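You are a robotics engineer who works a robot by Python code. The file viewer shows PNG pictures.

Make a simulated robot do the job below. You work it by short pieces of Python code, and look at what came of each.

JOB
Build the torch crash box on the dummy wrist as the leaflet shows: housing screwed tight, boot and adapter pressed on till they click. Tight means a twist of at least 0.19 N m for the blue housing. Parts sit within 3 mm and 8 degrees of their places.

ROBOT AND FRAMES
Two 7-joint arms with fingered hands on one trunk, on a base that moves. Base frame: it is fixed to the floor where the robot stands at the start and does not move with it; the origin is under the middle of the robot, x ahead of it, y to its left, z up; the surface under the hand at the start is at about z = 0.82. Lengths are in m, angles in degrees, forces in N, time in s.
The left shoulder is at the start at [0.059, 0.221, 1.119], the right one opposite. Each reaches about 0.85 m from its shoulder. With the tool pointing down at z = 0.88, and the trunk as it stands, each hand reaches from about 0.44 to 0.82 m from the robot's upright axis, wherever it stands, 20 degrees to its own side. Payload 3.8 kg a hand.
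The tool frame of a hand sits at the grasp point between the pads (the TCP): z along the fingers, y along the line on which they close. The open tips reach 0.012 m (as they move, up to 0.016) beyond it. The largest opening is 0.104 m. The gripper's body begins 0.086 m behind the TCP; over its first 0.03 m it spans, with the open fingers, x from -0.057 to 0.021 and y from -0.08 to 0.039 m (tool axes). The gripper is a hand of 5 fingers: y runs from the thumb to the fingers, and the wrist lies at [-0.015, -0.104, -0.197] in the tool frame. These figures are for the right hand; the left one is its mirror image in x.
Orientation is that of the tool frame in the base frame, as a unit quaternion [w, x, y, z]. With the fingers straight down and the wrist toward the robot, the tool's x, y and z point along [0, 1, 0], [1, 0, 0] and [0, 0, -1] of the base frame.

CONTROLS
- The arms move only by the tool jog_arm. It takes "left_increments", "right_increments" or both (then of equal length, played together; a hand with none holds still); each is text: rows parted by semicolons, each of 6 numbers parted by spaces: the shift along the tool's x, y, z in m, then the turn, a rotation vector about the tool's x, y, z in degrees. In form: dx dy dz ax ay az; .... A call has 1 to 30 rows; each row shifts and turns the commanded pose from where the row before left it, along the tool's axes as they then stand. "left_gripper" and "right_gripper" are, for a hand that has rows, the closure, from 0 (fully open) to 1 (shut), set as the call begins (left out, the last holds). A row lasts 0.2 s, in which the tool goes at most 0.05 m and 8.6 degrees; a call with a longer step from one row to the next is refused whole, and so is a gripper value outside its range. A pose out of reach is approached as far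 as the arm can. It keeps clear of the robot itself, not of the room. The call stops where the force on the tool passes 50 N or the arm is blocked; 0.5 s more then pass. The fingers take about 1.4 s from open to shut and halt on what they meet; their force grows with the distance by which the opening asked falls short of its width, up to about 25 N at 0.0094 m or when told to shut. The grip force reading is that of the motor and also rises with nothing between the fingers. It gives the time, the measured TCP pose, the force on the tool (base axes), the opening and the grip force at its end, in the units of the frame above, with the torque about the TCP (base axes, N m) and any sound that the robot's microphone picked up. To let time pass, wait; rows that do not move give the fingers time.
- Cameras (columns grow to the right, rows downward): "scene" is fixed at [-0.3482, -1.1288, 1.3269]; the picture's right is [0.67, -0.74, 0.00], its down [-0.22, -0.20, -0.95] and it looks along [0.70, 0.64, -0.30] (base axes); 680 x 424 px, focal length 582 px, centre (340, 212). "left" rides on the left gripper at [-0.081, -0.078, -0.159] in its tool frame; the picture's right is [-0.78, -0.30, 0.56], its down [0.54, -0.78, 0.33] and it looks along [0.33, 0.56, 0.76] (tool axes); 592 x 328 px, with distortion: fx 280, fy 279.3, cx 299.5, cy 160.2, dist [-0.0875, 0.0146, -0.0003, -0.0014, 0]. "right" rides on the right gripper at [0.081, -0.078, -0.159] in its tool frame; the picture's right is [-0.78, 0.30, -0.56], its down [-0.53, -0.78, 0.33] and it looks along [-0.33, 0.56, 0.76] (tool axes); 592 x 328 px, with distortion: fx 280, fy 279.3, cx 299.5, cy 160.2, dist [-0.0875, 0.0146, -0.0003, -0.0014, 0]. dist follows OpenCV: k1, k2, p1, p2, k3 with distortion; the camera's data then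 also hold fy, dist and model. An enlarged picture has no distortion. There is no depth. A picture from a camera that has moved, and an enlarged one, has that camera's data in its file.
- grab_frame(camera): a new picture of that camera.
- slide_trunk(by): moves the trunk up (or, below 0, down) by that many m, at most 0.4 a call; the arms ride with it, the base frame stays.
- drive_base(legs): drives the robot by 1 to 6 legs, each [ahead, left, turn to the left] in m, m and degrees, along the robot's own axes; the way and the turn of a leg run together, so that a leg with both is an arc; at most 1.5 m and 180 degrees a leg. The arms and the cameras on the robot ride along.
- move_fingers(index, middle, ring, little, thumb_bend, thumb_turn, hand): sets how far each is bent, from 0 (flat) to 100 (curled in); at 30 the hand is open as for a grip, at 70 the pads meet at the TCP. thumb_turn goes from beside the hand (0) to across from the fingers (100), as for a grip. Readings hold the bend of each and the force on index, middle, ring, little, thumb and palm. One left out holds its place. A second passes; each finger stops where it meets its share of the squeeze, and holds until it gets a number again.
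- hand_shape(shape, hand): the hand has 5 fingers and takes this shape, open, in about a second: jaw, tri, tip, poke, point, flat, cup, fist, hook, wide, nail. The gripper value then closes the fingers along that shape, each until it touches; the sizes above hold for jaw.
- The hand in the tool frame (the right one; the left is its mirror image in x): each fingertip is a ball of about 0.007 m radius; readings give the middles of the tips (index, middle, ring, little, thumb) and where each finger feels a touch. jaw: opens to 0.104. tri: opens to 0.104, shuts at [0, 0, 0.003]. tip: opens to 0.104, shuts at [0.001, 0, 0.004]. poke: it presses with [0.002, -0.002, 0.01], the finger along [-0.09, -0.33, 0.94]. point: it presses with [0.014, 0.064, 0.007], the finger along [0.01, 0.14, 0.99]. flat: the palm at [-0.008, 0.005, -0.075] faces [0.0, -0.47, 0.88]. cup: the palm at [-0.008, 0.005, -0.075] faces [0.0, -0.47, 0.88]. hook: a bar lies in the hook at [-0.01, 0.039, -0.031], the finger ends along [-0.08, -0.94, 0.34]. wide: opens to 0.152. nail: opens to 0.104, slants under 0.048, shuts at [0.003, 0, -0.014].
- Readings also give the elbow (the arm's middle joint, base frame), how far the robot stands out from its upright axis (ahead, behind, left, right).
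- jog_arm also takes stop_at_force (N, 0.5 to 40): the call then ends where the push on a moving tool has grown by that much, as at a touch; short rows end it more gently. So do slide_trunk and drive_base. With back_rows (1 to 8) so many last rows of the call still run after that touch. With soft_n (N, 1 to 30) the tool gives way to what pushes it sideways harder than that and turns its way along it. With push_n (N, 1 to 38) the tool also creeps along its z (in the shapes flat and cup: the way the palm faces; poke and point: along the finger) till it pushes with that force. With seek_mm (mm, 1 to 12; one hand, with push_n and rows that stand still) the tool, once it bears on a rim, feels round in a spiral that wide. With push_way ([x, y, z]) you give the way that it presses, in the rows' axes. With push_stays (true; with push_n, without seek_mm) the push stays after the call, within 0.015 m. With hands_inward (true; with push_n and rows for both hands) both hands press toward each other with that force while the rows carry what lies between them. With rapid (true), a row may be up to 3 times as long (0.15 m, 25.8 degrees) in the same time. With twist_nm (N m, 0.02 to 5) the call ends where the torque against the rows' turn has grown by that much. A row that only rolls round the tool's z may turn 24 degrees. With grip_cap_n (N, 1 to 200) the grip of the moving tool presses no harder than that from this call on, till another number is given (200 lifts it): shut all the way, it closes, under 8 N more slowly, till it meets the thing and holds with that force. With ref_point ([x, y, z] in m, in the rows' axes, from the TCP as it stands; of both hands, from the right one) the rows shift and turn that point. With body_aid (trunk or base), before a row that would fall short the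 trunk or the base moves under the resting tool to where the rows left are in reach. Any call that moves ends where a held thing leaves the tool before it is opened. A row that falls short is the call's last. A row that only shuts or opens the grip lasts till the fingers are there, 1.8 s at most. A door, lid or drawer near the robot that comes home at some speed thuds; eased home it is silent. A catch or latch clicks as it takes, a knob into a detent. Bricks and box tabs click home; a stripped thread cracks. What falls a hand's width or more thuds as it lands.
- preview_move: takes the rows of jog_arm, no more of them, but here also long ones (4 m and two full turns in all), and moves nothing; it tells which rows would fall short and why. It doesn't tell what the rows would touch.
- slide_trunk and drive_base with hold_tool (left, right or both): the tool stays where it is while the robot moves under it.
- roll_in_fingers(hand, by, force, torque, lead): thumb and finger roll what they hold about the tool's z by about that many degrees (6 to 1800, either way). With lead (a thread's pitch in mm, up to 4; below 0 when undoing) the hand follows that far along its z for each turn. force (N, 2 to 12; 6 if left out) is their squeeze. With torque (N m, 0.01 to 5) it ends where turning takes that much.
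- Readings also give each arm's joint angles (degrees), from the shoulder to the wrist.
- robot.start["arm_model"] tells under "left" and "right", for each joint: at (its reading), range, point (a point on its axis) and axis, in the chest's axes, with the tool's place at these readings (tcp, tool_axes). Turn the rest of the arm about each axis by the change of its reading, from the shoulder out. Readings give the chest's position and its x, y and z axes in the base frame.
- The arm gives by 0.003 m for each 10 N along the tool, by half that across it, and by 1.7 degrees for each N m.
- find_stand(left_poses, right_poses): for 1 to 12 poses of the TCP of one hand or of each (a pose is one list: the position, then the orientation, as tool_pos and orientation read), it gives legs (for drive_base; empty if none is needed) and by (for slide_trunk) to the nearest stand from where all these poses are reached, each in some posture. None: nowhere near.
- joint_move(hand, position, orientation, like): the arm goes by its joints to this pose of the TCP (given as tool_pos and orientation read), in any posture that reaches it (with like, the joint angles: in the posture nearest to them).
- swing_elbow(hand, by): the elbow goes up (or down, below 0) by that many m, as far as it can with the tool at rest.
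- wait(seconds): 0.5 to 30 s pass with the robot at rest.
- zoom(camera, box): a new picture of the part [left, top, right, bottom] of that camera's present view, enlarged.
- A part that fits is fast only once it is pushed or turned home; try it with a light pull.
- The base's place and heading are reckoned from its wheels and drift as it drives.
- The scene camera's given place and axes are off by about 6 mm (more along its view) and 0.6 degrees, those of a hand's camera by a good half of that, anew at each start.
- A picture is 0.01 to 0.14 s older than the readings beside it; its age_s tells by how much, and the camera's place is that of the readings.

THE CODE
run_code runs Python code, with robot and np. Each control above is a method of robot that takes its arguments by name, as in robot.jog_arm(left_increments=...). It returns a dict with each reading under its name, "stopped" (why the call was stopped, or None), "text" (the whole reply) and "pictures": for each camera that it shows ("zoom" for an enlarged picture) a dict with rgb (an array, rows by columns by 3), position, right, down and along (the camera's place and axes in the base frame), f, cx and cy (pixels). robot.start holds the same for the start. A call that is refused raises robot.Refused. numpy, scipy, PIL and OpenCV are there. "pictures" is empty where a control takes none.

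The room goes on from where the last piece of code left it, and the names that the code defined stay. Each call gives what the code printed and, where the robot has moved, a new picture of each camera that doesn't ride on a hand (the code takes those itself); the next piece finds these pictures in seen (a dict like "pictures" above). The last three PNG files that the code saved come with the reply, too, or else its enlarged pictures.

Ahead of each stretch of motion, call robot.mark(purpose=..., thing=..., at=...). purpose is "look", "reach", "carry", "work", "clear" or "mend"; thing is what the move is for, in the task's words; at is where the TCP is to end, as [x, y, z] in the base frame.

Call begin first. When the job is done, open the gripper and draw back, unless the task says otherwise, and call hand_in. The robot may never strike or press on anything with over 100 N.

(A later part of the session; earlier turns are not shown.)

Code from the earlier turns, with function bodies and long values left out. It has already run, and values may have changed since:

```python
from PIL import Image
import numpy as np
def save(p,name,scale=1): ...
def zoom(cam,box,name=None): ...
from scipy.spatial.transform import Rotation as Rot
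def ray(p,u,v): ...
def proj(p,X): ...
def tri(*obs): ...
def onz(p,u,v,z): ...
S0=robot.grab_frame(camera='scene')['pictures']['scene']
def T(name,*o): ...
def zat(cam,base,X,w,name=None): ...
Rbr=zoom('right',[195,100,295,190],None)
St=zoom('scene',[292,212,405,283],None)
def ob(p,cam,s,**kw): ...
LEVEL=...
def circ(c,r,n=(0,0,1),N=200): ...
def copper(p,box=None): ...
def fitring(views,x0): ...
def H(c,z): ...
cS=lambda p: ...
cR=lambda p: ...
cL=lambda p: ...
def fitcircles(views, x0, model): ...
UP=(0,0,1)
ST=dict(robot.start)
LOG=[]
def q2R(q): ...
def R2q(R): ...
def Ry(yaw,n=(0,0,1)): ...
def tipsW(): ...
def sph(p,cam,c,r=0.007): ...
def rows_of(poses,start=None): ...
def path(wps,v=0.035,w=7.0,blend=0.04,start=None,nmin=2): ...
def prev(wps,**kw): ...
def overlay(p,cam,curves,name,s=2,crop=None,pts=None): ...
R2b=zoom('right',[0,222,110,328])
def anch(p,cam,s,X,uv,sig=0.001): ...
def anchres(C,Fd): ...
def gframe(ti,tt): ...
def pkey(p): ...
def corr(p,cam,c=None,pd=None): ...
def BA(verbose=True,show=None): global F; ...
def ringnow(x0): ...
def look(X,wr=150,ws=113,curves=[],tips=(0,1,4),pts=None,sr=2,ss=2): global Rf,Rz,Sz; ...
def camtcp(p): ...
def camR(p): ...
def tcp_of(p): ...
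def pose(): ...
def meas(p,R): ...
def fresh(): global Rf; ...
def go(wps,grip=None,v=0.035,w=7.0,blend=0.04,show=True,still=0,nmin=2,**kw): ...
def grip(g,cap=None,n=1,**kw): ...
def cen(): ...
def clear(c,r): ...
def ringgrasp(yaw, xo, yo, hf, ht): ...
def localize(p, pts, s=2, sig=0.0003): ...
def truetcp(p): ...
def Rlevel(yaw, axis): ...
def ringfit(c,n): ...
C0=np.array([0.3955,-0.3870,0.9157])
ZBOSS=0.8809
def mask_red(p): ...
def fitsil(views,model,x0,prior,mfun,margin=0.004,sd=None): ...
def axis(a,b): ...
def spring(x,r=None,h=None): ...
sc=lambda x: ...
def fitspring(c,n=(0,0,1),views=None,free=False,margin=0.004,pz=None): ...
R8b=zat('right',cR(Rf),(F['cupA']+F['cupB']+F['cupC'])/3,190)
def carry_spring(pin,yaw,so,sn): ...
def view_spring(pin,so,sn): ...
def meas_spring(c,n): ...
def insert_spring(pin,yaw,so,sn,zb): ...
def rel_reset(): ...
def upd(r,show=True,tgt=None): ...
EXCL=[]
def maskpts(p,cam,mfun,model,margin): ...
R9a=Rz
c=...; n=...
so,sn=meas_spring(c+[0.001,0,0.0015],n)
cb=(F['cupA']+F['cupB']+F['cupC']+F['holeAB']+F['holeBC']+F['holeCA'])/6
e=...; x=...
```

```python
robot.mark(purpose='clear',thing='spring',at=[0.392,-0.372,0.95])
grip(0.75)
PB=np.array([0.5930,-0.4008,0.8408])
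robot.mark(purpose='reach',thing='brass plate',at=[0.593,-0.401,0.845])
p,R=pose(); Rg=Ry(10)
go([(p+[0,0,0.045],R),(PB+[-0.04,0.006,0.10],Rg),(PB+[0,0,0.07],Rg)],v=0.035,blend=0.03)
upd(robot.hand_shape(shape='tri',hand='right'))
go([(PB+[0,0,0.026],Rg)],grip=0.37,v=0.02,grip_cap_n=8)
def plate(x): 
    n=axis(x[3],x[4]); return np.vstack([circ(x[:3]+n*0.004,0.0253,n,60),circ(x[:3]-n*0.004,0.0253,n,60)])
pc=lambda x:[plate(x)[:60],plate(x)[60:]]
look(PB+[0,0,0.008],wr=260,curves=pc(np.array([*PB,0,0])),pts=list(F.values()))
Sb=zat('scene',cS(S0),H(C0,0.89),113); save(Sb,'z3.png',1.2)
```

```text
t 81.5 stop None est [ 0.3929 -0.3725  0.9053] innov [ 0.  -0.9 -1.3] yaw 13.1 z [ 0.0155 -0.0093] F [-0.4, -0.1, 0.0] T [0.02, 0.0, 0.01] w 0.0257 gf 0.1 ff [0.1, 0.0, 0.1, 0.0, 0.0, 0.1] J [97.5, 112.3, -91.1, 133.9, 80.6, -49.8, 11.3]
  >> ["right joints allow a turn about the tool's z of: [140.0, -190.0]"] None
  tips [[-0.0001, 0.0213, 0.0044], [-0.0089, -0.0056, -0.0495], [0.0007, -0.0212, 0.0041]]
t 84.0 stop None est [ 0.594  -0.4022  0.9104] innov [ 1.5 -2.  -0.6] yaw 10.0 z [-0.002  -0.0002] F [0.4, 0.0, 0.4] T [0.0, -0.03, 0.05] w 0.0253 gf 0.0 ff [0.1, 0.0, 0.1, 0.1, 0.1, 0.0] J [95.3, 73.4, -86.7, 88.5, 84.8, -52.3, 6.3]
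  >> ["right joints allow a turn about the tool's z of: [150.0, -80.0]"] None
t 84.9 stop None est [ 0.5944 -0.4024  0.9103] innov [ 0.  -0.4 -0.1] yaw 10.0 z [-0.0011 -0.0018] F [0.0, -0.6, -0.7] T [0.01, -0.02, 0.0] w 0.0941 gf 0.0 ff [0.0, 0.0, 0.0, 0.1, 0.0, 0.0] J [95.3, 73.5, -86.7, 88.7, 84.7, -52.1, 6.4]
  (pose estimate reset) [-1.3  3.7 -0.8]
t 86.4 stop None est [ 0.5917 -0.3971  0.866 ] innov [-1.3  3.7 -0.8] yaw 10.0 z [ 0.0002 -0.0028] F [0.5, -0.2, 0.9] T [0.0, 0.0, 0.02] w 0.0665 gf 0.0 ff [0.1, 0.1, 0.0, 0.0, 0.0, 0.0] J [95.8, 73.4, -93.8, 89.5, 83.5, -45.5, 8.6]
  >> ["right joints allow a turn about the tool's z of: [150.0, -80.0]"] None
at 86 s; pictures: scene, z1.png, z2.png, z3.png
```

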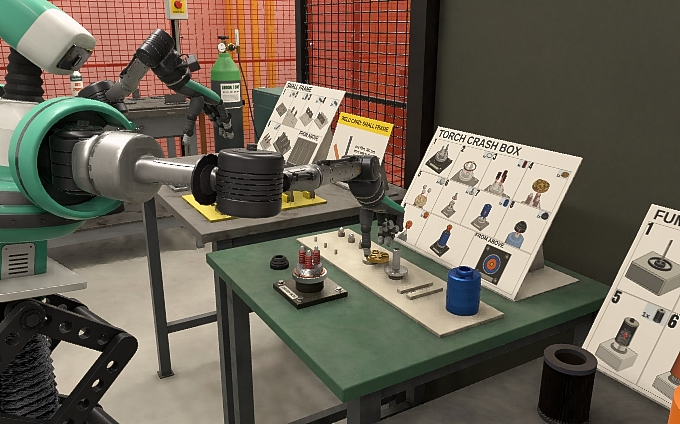

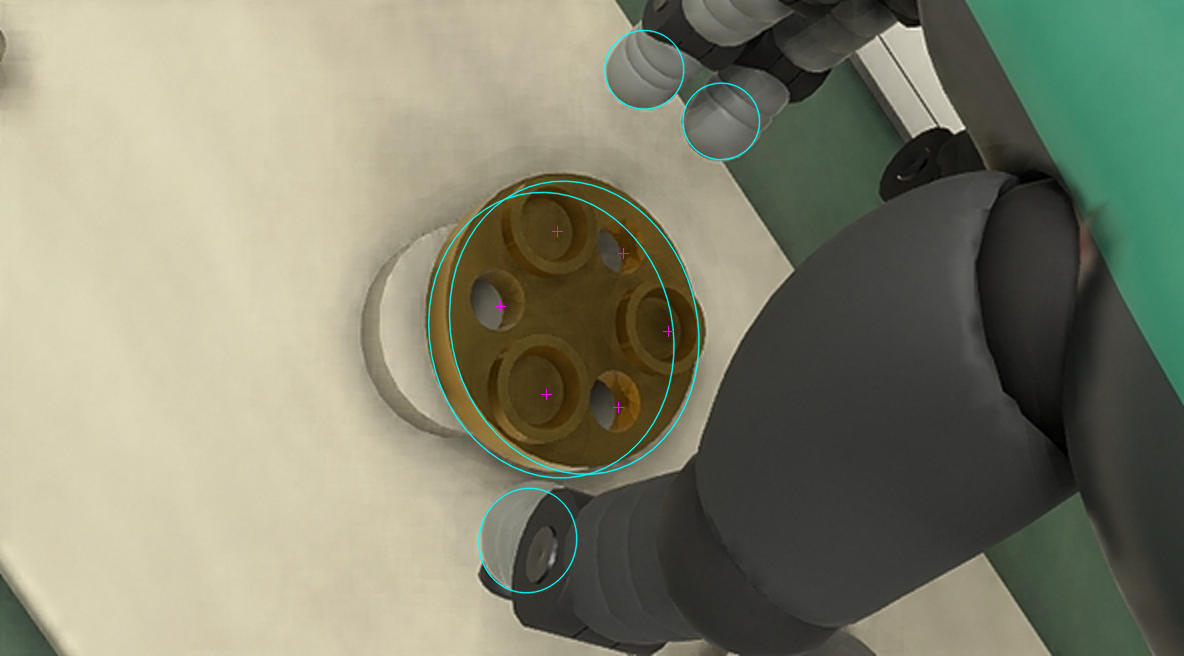

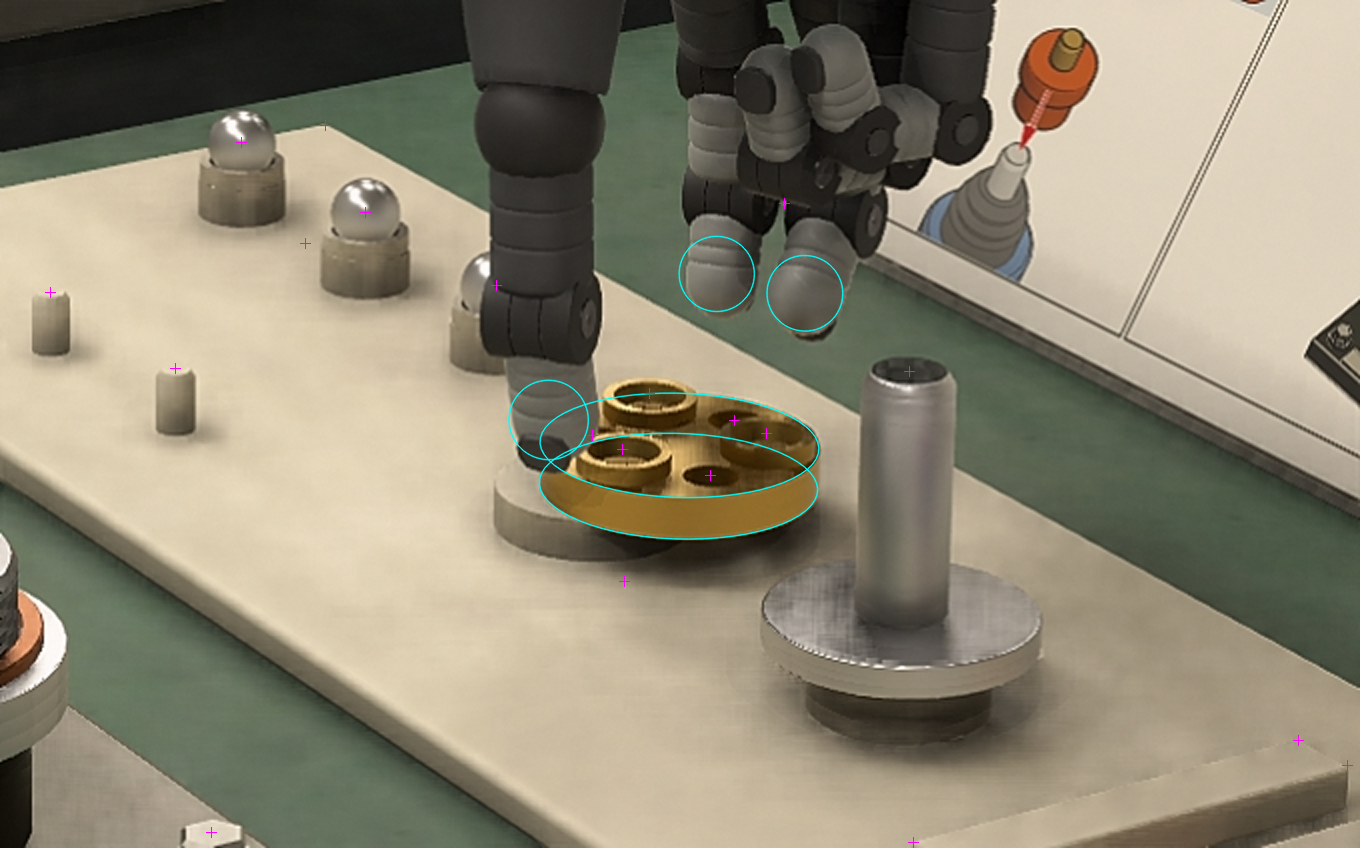

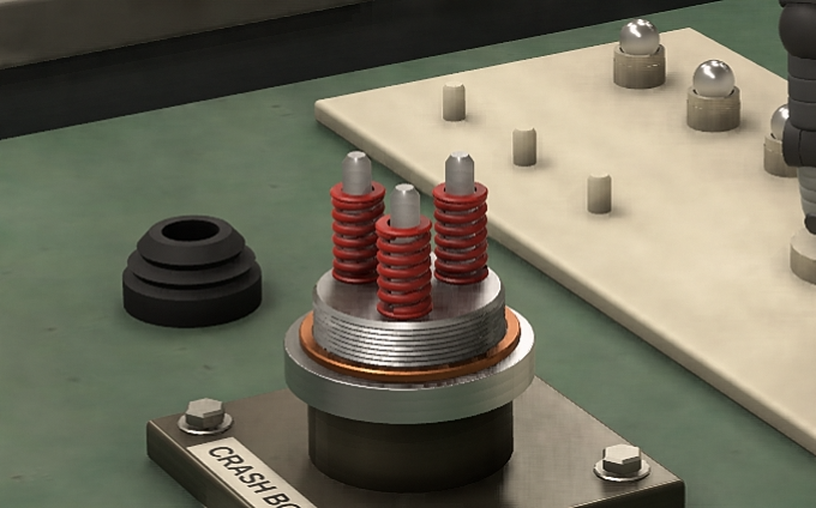

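```python
import re, ast
def prevtips(rows):
    r=robot.preview_move(right_increments=rows); m=re.search(r'\(base frame\): (\[\[.*\]\])',r['text']); return np.array(ast.literal_eval(m.group(1))),r
t0,r=prevtips('0 0 0 0 0 0'); print(t0,[k for k in r.keys()])
p,R=pose(); tw=np.array(tipsW()); print((t0-tw)*1000, (t0-tw).mean(0)*1000)
acc=[]
for k in range(10):
    d=np.ones(3)*0.0001*(k-4.5); dt=R.T@d
    acc.append(prevtips('%.6f %.6f %.6f 0 0 0'%tuple(dt))[0]-d)
print((np.mean(acc,0)-tw)*1000, ST['right_tool_pos'],tcp_of(Rf)[0],p)
```

```text
[[ 0.629 -0.383  0.863]
 [ 0.632 -0.401  0.863]
 [ 0.589 -0.425  0.922]
 [ 0.59  -0.437  0.928]
 [ 0.552 -0.406  0.864]] ['stopped', 'text', 'every row is in reach', 'right fingertips at the last pose, as now bent (base frame)', 'pictures']
[[-0.5078 -2.6655  0.4727]
 [-1.1917 -2.8342  0.8229]
 [-1.0355 -3.2615  1.2967]
 [-0.8999 -3.5505  0.3652]
 [ 0.0508 -2.6084  1.5767]] [-0.7168 -2.984   0.9068]
[[-0.5078 -3.0655 -0.0273]
 [-0.9917 -3.0342  0.3229]
 [-1.3355 -3.4615  0.7967]
 [-0.9999 -3.7505 -0.1348]
 [-0.1492 -2.8084  1.2767]] [0.5917, -0.3971, 0.866] [ 0.5919 -0.3951  0.8665] [ 0.5918 -0.3961  0.8662]
at 86 s; pictures: scene
```

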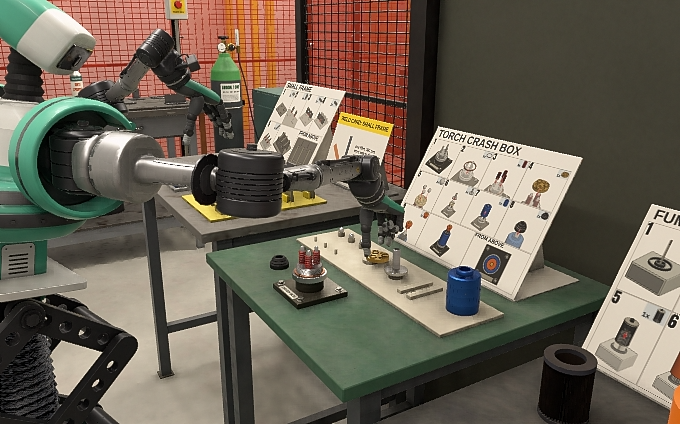

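```python
def ptips(rows): return np.array(robot.preview_move(right_increments=rows)['right fingertips at the last pose, as now bent (base frame)'],float)
def cmdpose():
    R=q2R(ST['right_orientation'])
    ax=[(ptips('%f %f %f 0 0 0'%tuple(0.4*np.eye(3)[i]))-ptips('%f %f %f 0 0 0'%tuple(-0.4*np.eye(3)[i]))).mean(0)/0.8 for i in range(3)]
    U,sv,Vt=np.linalg.svd(np.stack(ax,1)); Rc=U@Vt
    acc=[]
    for k,rot in enumerate(['0 0 0','180 0 0','0 180 0','0 0 180']*2):
        d=np.ones(3)*0.000125*(k-3.5); acc.append(ptips('%.6f %.6f %.6f '%tuple(Rc.T@d)+rot).mean(0)-d)
    return np.mean(acc,0),Rc,sv
pc_,Rc_,sv=cmdpose(); print(pc_,sv,np.degrees(Rot.from_matrix(Rc_.T@pose()[1]).as_rotvec()))
CMD={'p':pc_,'R':Rc_}
ERR=[]
def cmd(): return CMD['p'].copy(),CMD['R'].copy()
def pose(): return cmd()
def actual():
    a,Ra=tcp_of(Rf); b=np.array(ST['right_tool_pos']); return (a+b)/2,Ra
def tipsW():
    p,R=actual(); return [p+R@np.array(t) for t in ST['right_fingertips']]
def fresh():
    global Rf
    Rf=robot.grab_frame(camera='right')['pictures']['right']; return actual()
def upd(r,show=True,tgt=None):
    ST.pop('right_touch',None)
    ST.update({k:v for k,v in r.items() if k!='pictures'}); LOG.append({k:v for k,v in r.items() if k!='pictures'})
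    if isinstance(tgt,str) or r.get('stopped'): CMD['p'],CMD['R'],_=cmdpose()
    elif tgt is not None: CMD['p'],CMD['R']=np.array(tgt[0]),tgt[1]
    p,R=fresh(); e=(p-CMD['p'])*1000; ERR.append((ST['clock'],e))
    if show:
        print('t',ST['clock'],'stop',r.get('stopped'),'cmd',CMD['p'],'err',np.round(e,1),'yaw %.1f'%np.degrees(np.arctan2(R[1,1],R[0,1])),'z',np.round(R[:2,2],3),'F',ST['right_force'],'T',ST['right_torque'],'w',ST['right_grip_width'],'ff',ST['right_finger forces'],'J',ST['right_joint angles'])
        ex=[l.replace("right joints allow a turn about the tool's z of",'roll') for l in r['text'].split('\n') if not l.startswith(('left_','right_','clock','trunk travel','robot x','stands out','chest'))]
        if ex or ST.get('right_touch'): print('  >>',ex,ST.get('right_touch'))
    return r
def go(wps,grip=None,v=0.035,w=7.0,blend=0.04,show=True,still=0,nmin=2,**kw):
    ps=path(wps,v,w,blend,nmin=nmin); ps+= [ps[-1]]*still
    assert len(ps)<=30,len(ps)
    if grip is not None: kw['right_gripper']=grip
    lost=any(k in kw for k in('push_n','soft_n','seek_mm','body_aid'))
    return upd(robot.jog_arm(right_increments=rows_of(ps),**kw),show,'lost' if lost else ps[-1])
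def grip(g,cap=None,n=1,**kw):
    if cap: kw['grip_cap_n']=cap
    r=upd(robot.jog_arm(right_increments='; '.join(['0 0 0 0 0 0']*n),right_gripper=g,**kw)); print('  tips',[ST['right_fingertips'][i] for i in (0,1,4)]); return r
if np.linalg.norm(pc_-actual()[0])<0.006 and abs(sv-1).max()<0.01:
    og=np.array([0,-0.0005,0.0037]); Rg=Ry(10); pg=PB+[0,0,0.0003]-Rg@og
    go([(pg+[0,0,0.012],Rg),(pg,Rg)],v=0.006,blend=0.003)
    look(PB,wr=230,curves=pc(np.array([*PB,0,0])),pts=list(F.values()))
```

```text
[ 0.5912 -0.3993  0.8666] [1.0005 1.     0.9997] [-0.1137 -0.2388 -0.0936]
t 88.0 stop None cmd [ 0.5935 -0.4007  0.8448] err [0.5 0.4 1.2] yaw 10.1 z [ 0.003 -0.004] F [-1.1, 0.4, 0.1] T [0.02, 0.01, 0.0] w 0.0665 ff [0.0, 0.1, 0.0, 0.0, 0.0, 0.1] J [93.5, 72.5, -94.1, 87.6, 83.6, -42.8, 7.7]
  >> ['roll: [150.0, -70.0]'] None
at 88 s; pictures: scene, z1.png, z2.png
```

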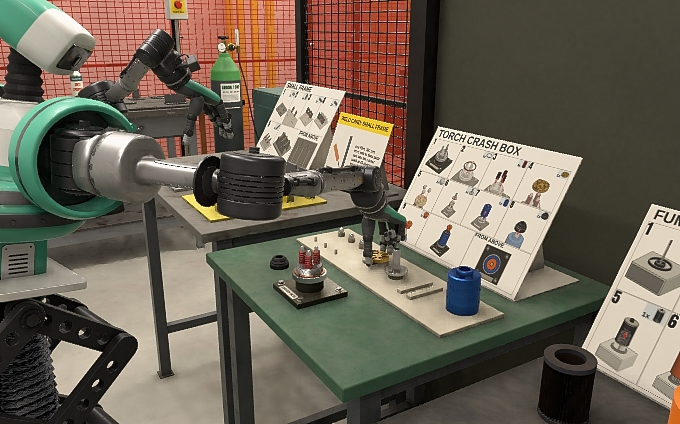

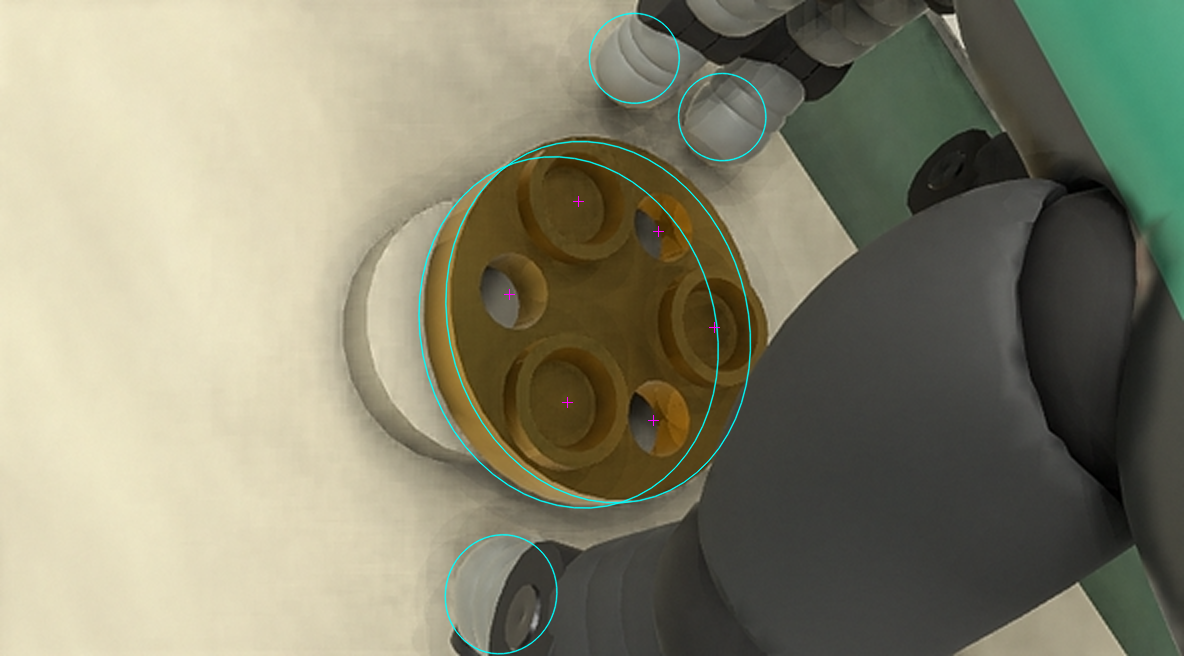

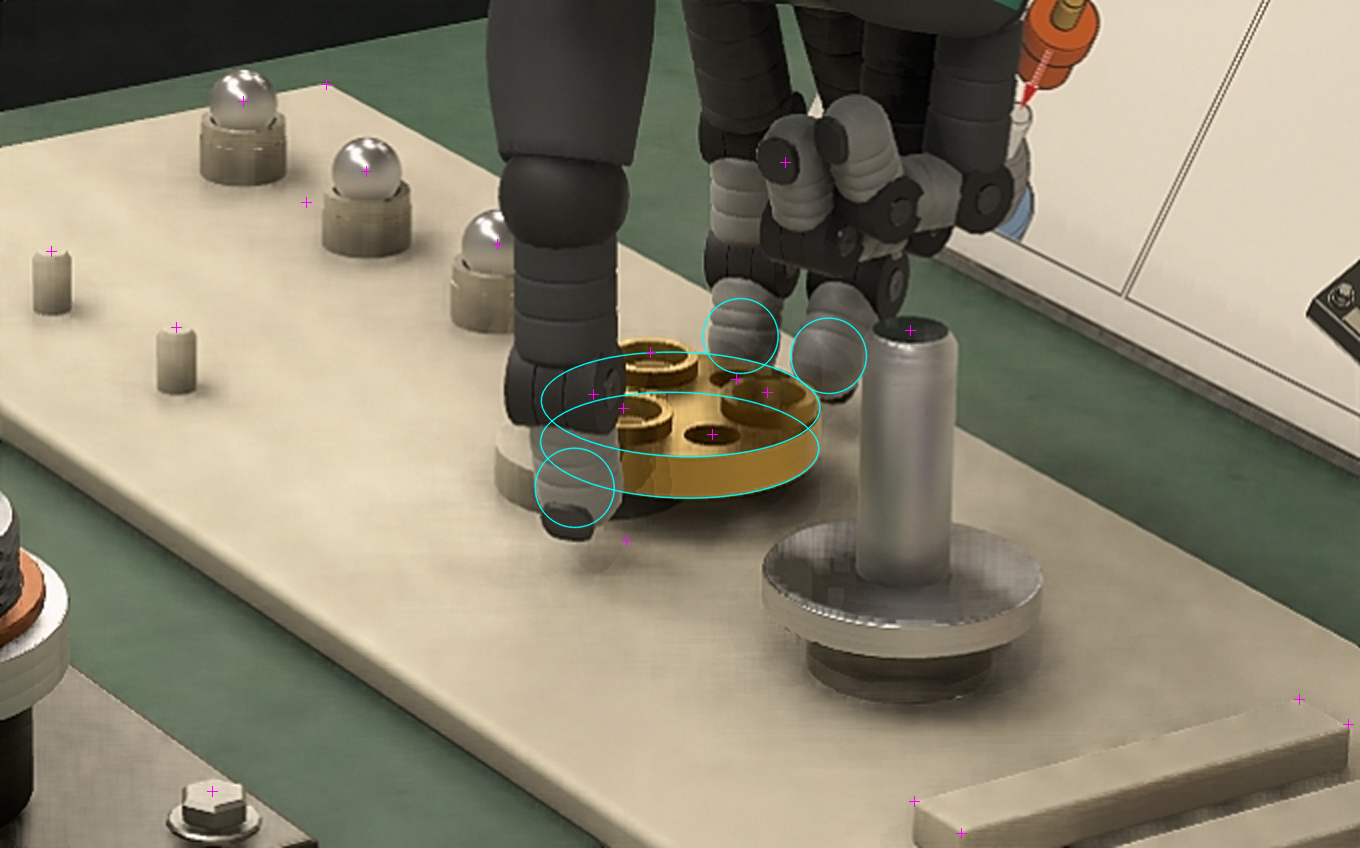

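```python
print(localize(Rz,dict(holeCA=(514,291),holeAB=(664,228),holeBC=(659,418),cupC=(571,400))))
p,R=truetcp(Rz); print(p,R.T@(PB-p))
grip(0.68,cap=8)
look(PB,wr=230,curves=pc(np.array([*PB,0,0])),pts=list(F.values()))
```

```text
[-0.0005  0.0002 -0.0006  0.0001  0.0002  0.0001]
[ 0.5934 -0.4002  0.8459] [-0.0005 -0.0005  0.0051]
t 89.7 stop None cmd [ 0.5935 -0.4007  0.8448] err [0.6 0.4 1.3] yaw 10.1 z [ 0.003 -0.004] F [1.0, 0.6, -0.4] T [-0.01, 0.0, 0.04] w 0.0439 ff [3.6, 4.5, 0.0, 0.0, 7.5, 0.0] J [93.5, 72.5, -94.1, 87.7, 83.6, -42.8, 7.7]
  >> ['roll: [150.0, -70.0]'] [[0.0074, 0.0241, 0.0044], [-0.0072, 0.0236, 0.0039], None, None, [-0.0005, -0.0261, 0.0026]]
  tips [[0.0088, 0.0295, 0.0045], [-0.009, 0.028, 0.0042], [-0.0001, -0.0322, 0.003]]
at 90 s; pictures: scene, z1.png, z2.png
```

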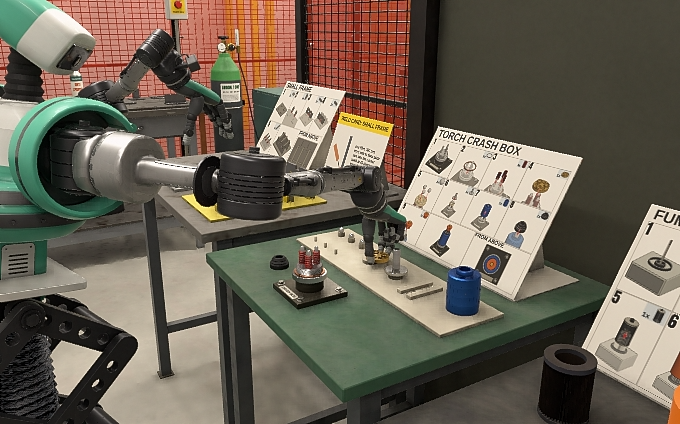

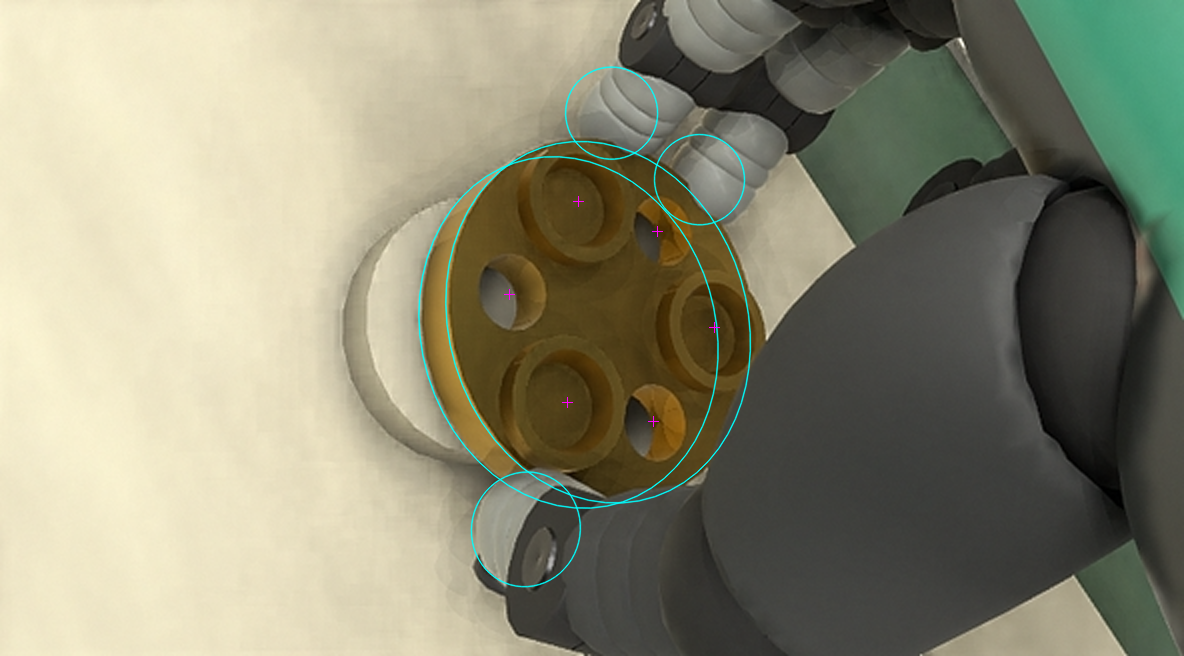

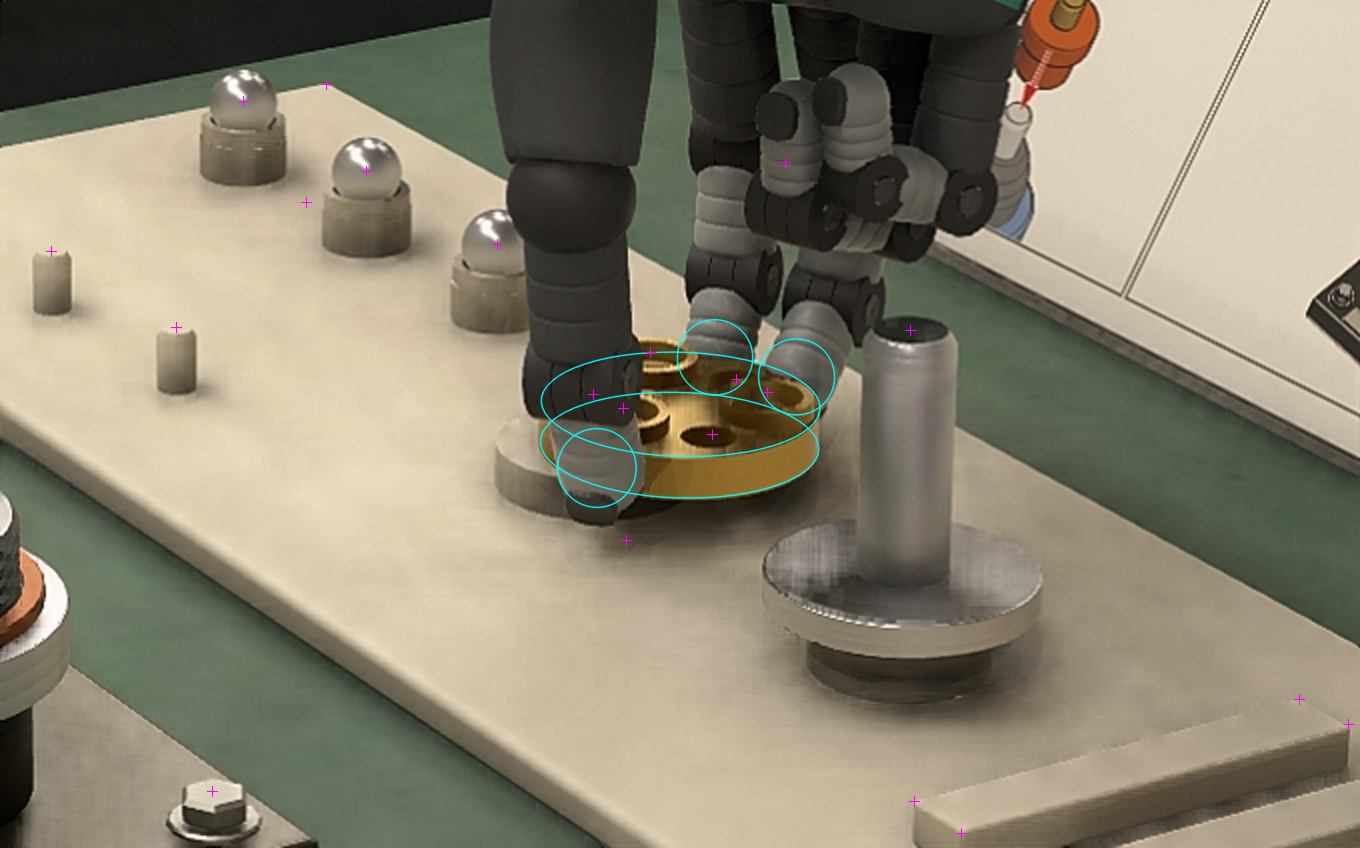

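```python
robot.mark(purpose='carry',thing='brass plate',at=[0.3955,-0.387,0.914])
po=np.array([-0.0003,-0.0008,0.005]); p,R=cmd(); C0=cen()
Rp=Ry(-6); pp=H(C0,0.925)-Rp@po
ps=[(p+[0,0,0.002],R),(p+[0,0,0.007],R),(p+[0,0,0.016],R)]
ps+=path([(p+[-0.005,0,0.06],R),(pp+[0.06,-0.004,0.022],Ry(-2)),(pp+[0,0,0.016],Rp),(pp,Rp)],v=0.025,blend=0.025,start=ps[-1])
upd(robot.jog_arm(right_increments=rows_of(ps)),tgt=ps[-1])
p,R=actual(); c=p+R@po
look(H(C0,0.915),wr=260,curves=pc(np.array([*c,0,0])),pts=[F[k] for k in('pinA','pinB','pinC','boltR','boltF','boltL','boltN','labA','labB')],tips=())
```

```text
t 93.3 stop None cmd [ 0.3963 -0.387   0.93  ] err [0.5 0.5 0.6] yaw -5.7 z [0.001 0.004] F [0.2, -1.0, -1.1] T [0.01, -0.04, 0.03] w 0.0443 ff [3.4, 4.7, 0.0, 0.0, 8.2, 0.0] J [100.4, 111.3, -88.2, 136.2, 70.9, -60.2, 36.1]
  >> ['roll: [80.0, -210.0]'] [[0.0077, 0.0237, 0.0038], [-0.0072, 0.0228, 0.004], None, None, [0.0009, -0.0268, 0.0032]]
at 93 s; pictures: scene, z1.png, z2.png
```

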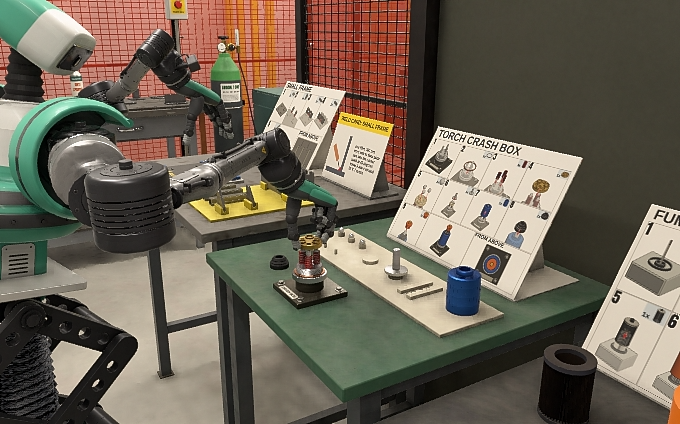

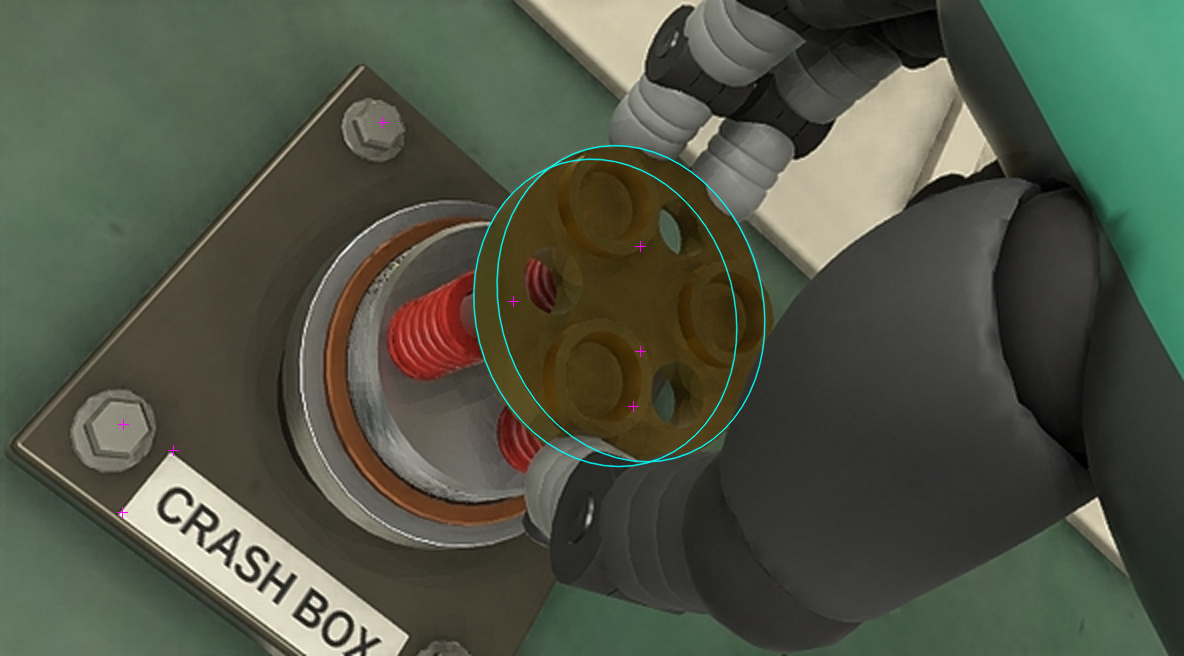

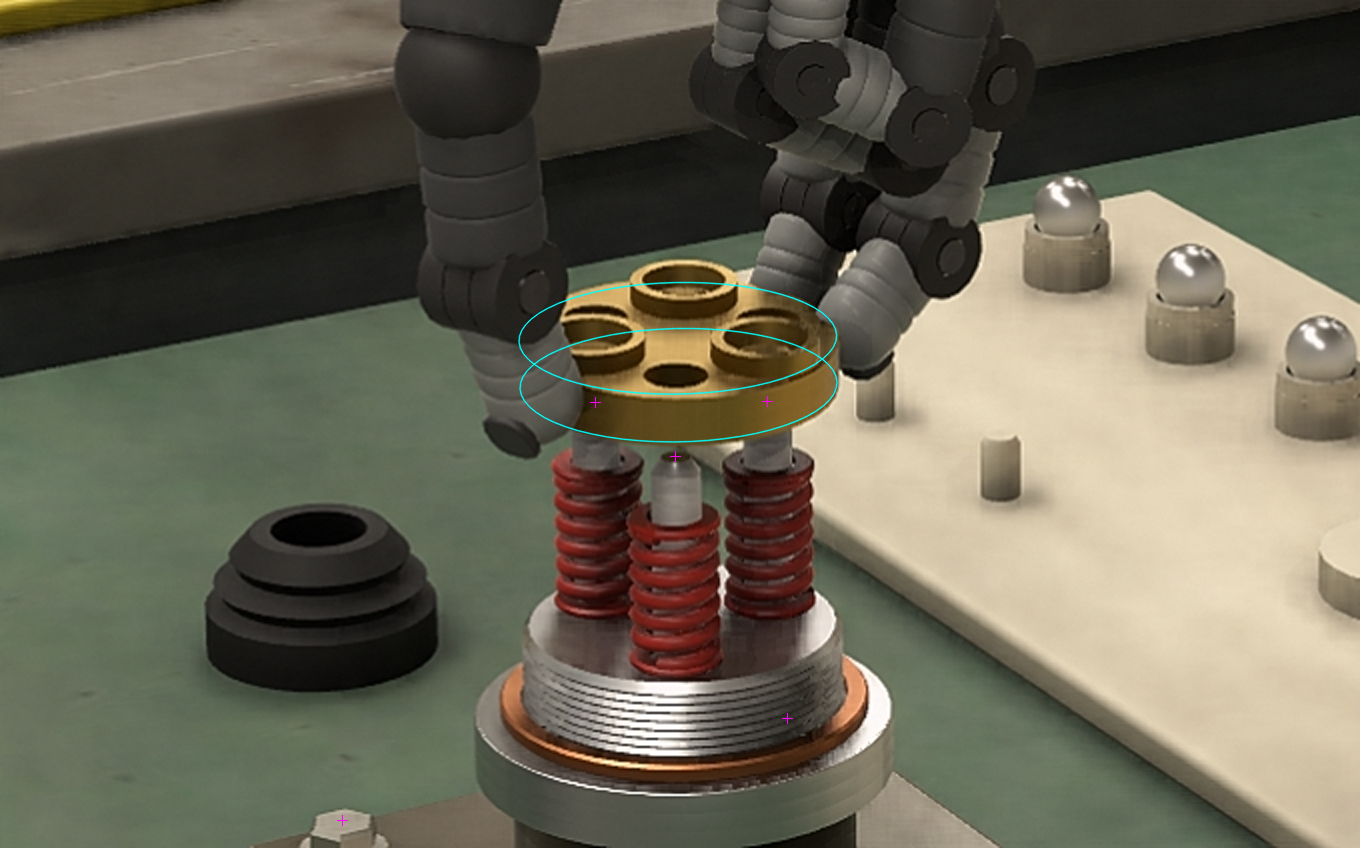

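```python
print(localize(Rz,dict(boltF=(378,125),boltL=(119,425),labA=(171,452),labB=(118,514))))
hC,e=tri((cR(Rz),678/2,396/2),(cS(Sz),675/2,375/2)); print(hC,e)
hs={'pinA':onz(cR(Rz),555/2,282/2,hC[2]),'pinB':onz(cR(Rz),682/2,228/2,hC[2]),'pinC':hC}
for k,h in hs.items(): print(k,np.round((h-F[k])*1000,1))
hc=sum(hs.values())/3; pt,Rt_=truetcp(Rz); print('centre',hc,'in tool',Rt_.T@(hc-pt),'true-cmd',(pt-cmd()[0])*1000)
dy=np.mean([np.degrees(np.arctan2(*(hs[k]-hc)[1::-1])-np.arctan2(*(F[k]-C0)[1::-1])) for k in hs]); print('yaw err',dy)
```

```text
[ 0.0003 -0.0005  0.0009 -0.0002 -0.0007 -0.0004]
[ 0.3838 -0.3983  0.9297] [0.00024107392964500823, 0.00024107392964509112]
pinA [ 0.9 -0.8 13.9]
pinB [ 0.4 -0.3 14. ]
pinC [ 0.1 -0.3 14. ]
centre [ 0.396  -0.3877  0.9297] in tool [-0.001  -0.0008  0.0021] true-cmd [0.5954 0.2178 1.8494]
yaw err -0.7768931859430396
at 93 s; pictures: none, as the robot has not moved
```

```python
Rp=Ry(-5.4)
go([(np.array([0.3961,-0.3863,0.9265]),Rp),(np.array([0.3961,-0.3863,0.9140]),Rp)],v=0.002,blend=0.001,stop_at_force=3)
look(H(C0,0.91),wr=200,tips=())
```

```text
t 95.7 stop None cmd [ 0.3961 -0.3863  0.914 ] err [-0.5 -0.2  0.7] yaw -5.2 z [0.001 0.002] F [-0.2, -0.6, -1.0] T [0.02, 0.01, -0.01] w 0.0443 ff [3.4, 4.9, 0.0, 0.1, 8.2, 0.0] J [98.7, 111.5, -90.1, 136.3, 68.6, -57.3, 36.5]
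  >> ['roll: [130.0, -210.0]'] [[0.0086, 0.0241, 0.0035], [-0.0073, 0.0231, 0.0043], None, None, [0.0, -0.0257, 0.0037]]
at 96 s; pictures: scene, z1.png, z2.png
```

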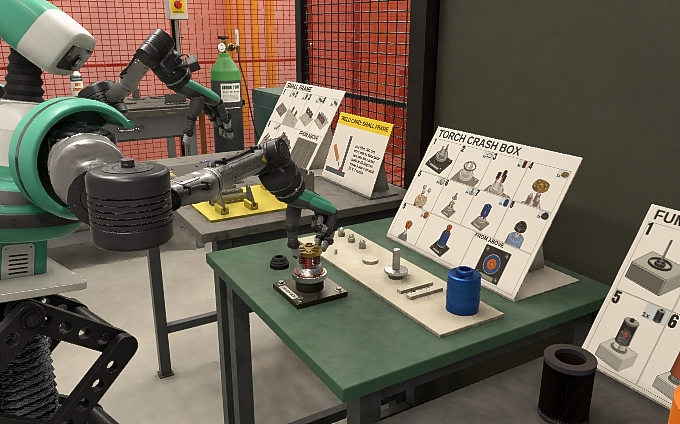

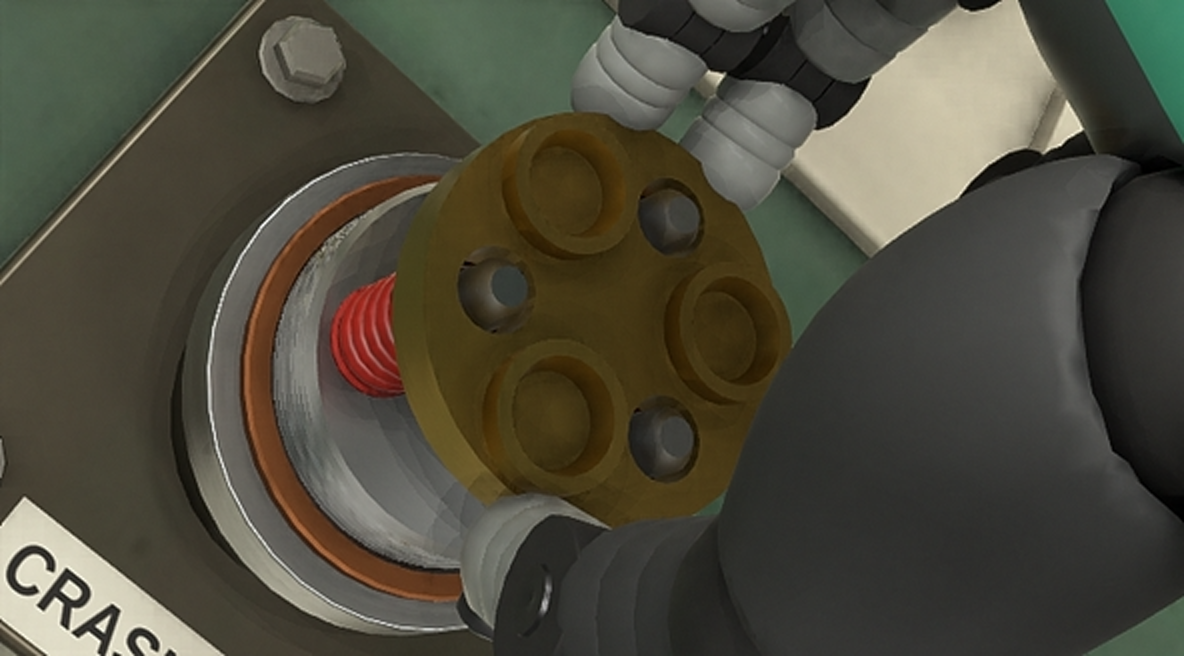

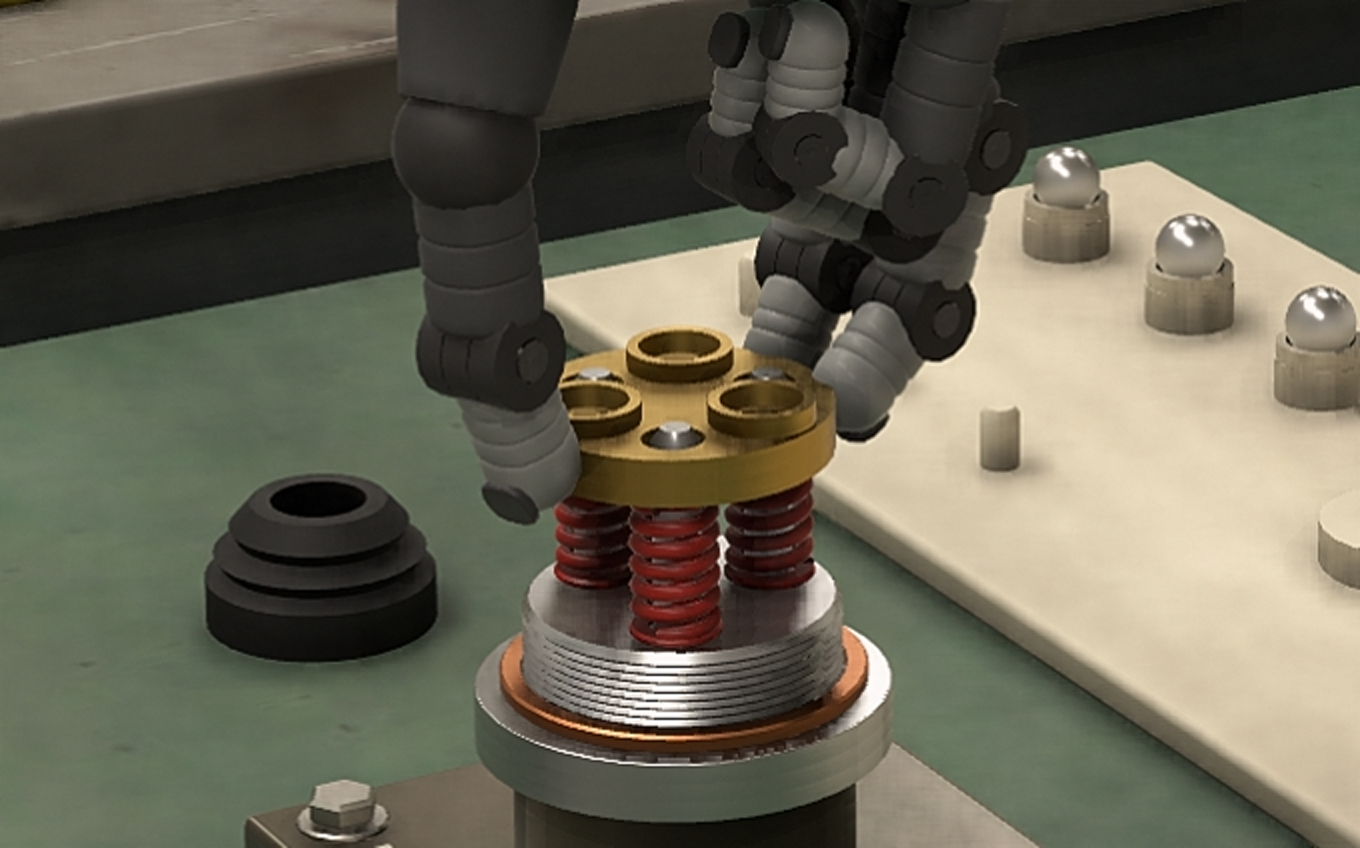

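```python
Sball=zat('scene',cS(S0),F['ball2'],113)
im=overlay(Sball,'scene',[sph(Sball,'scene',F[k],0.007) for k in('ball2','ball1')]+[circ(F['ball3']-[0,0,0.0035],0.009),circ(H(F['ball3'],0.8285),0.009)],None,s=5)
u,v=proj(cS(Sball),F['ball2'])*5; Image.fromarray(im[int(v-330):int(v+430),int(u-500):int(u+560)]).save('z1.png')
im=overlay(R9a,'right',[sph(R9a,'right',F['ball2'],0.007),circ(F['ball2']-[0,0,0.0035],0.009),circ(H(F['ball2'],0.8285),0.009)],None,s=6); Image.fromarray(im[50:500,1300:1850]).save('z2.png')
```

```text
at 96 s; pictures: z1.png, z2.png
```

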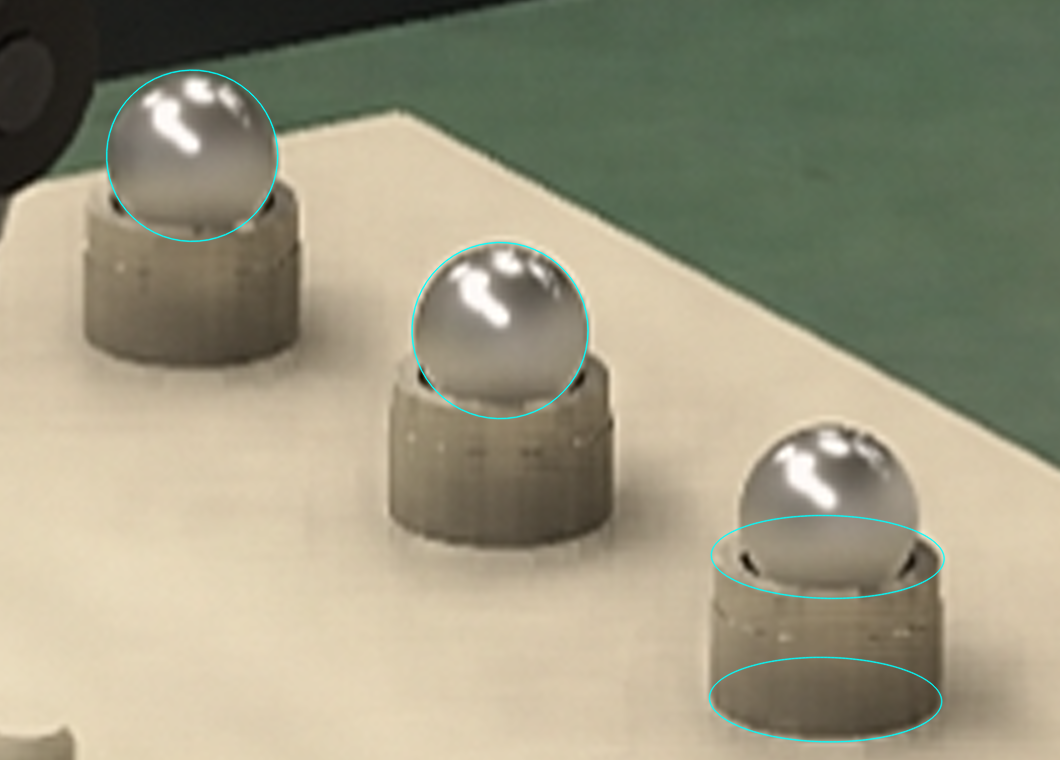

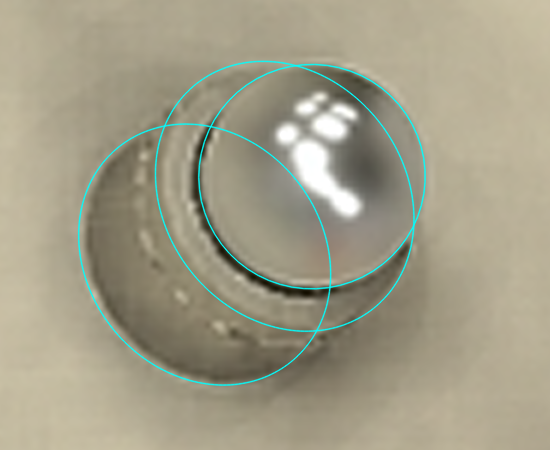

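```python
robot.mark(purpose='clear',thing='brass plate',at=[0.396,-0.386,0.945])
grip(0.42)
B=F['ball3'].copy()
robot.mark(purpose='reach',thing='ball',at=[float(B[0]),float(B[1]),0.849])
BO=np.array([0,0.0012,0.0037+0.0015]); Rb_=Ry(-17)@Rot.from_euler('x',-2,degrees=True).as_matrix()
print(Rb_@np.array([0,0.012,0.0043]),Rb_@np.array([0,-0.012,0.003]))
p,R=cmd(); pg=B-Rb_@BO
go([(p+[0,0,0.035],R),(pg+[-0.04,-0.01,0.08],Rb_),(pg+[0,0,0.045],Rb_),(pg+[0,0,0.03],Rb_)],v=0.035,blend=0.025)
look(B+[0,0,0.008],wr=220,pts=list(F.values()))
Sb=zat('scene',cS(S0),H(C0,0.905),113); overlay(Sb,'scene',[circ(H(C0,0.913),0.0253),circ(H(C0,0.905),0.0253)],'z3.png');
```

```text
t 97.3 stop None cmd [ 0.3961 -0.3863  0.914 ] err [ 0.9  0.8 -0.4] yaw -5.2 z [0.001 0.003] F [0.4, 0.4, 0.5] T [0.0, -0.01, 0.01] w 0.0597 ff [0.1, 0.0, 0.0, 0.0, 0.1, 0.0] J [98.7, 111.3, -90.2, 136.4, 68.4, -57.3, 36.8]
  >> ['roll: [130.0, -210.0]'] None
  tips [[0.0086, 0.0364, 0.004], [-0.0093, 0.0369, 0.004], [0.0005, -0.0392, 0.0033]]
[ 0.0116 -0.0036 -0.0039] [-0.0114  0.0035 -0.0034]
t 100.0 stop None cmd [ 0.6341 -0.3219  0.879 ] err [ 0.5 -0.7 -0.4] yaw -16.8 z [ 0.038 -0.01 ] F [0.5, 0.1, -0.3] T [0.01, -0.03, 0.02] w 0.0597 ff [0.0, 0.0, 0.0, 0.1, 0.0, 0.1] J [95.1, 59.5, -91.0, 92.4, 54.1, -61.7, 59.9]
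  >> ['roll: [110.0, -100.0]'] None
at 100 s; pictures: scene, z1.png, z2.png, z3.png
```

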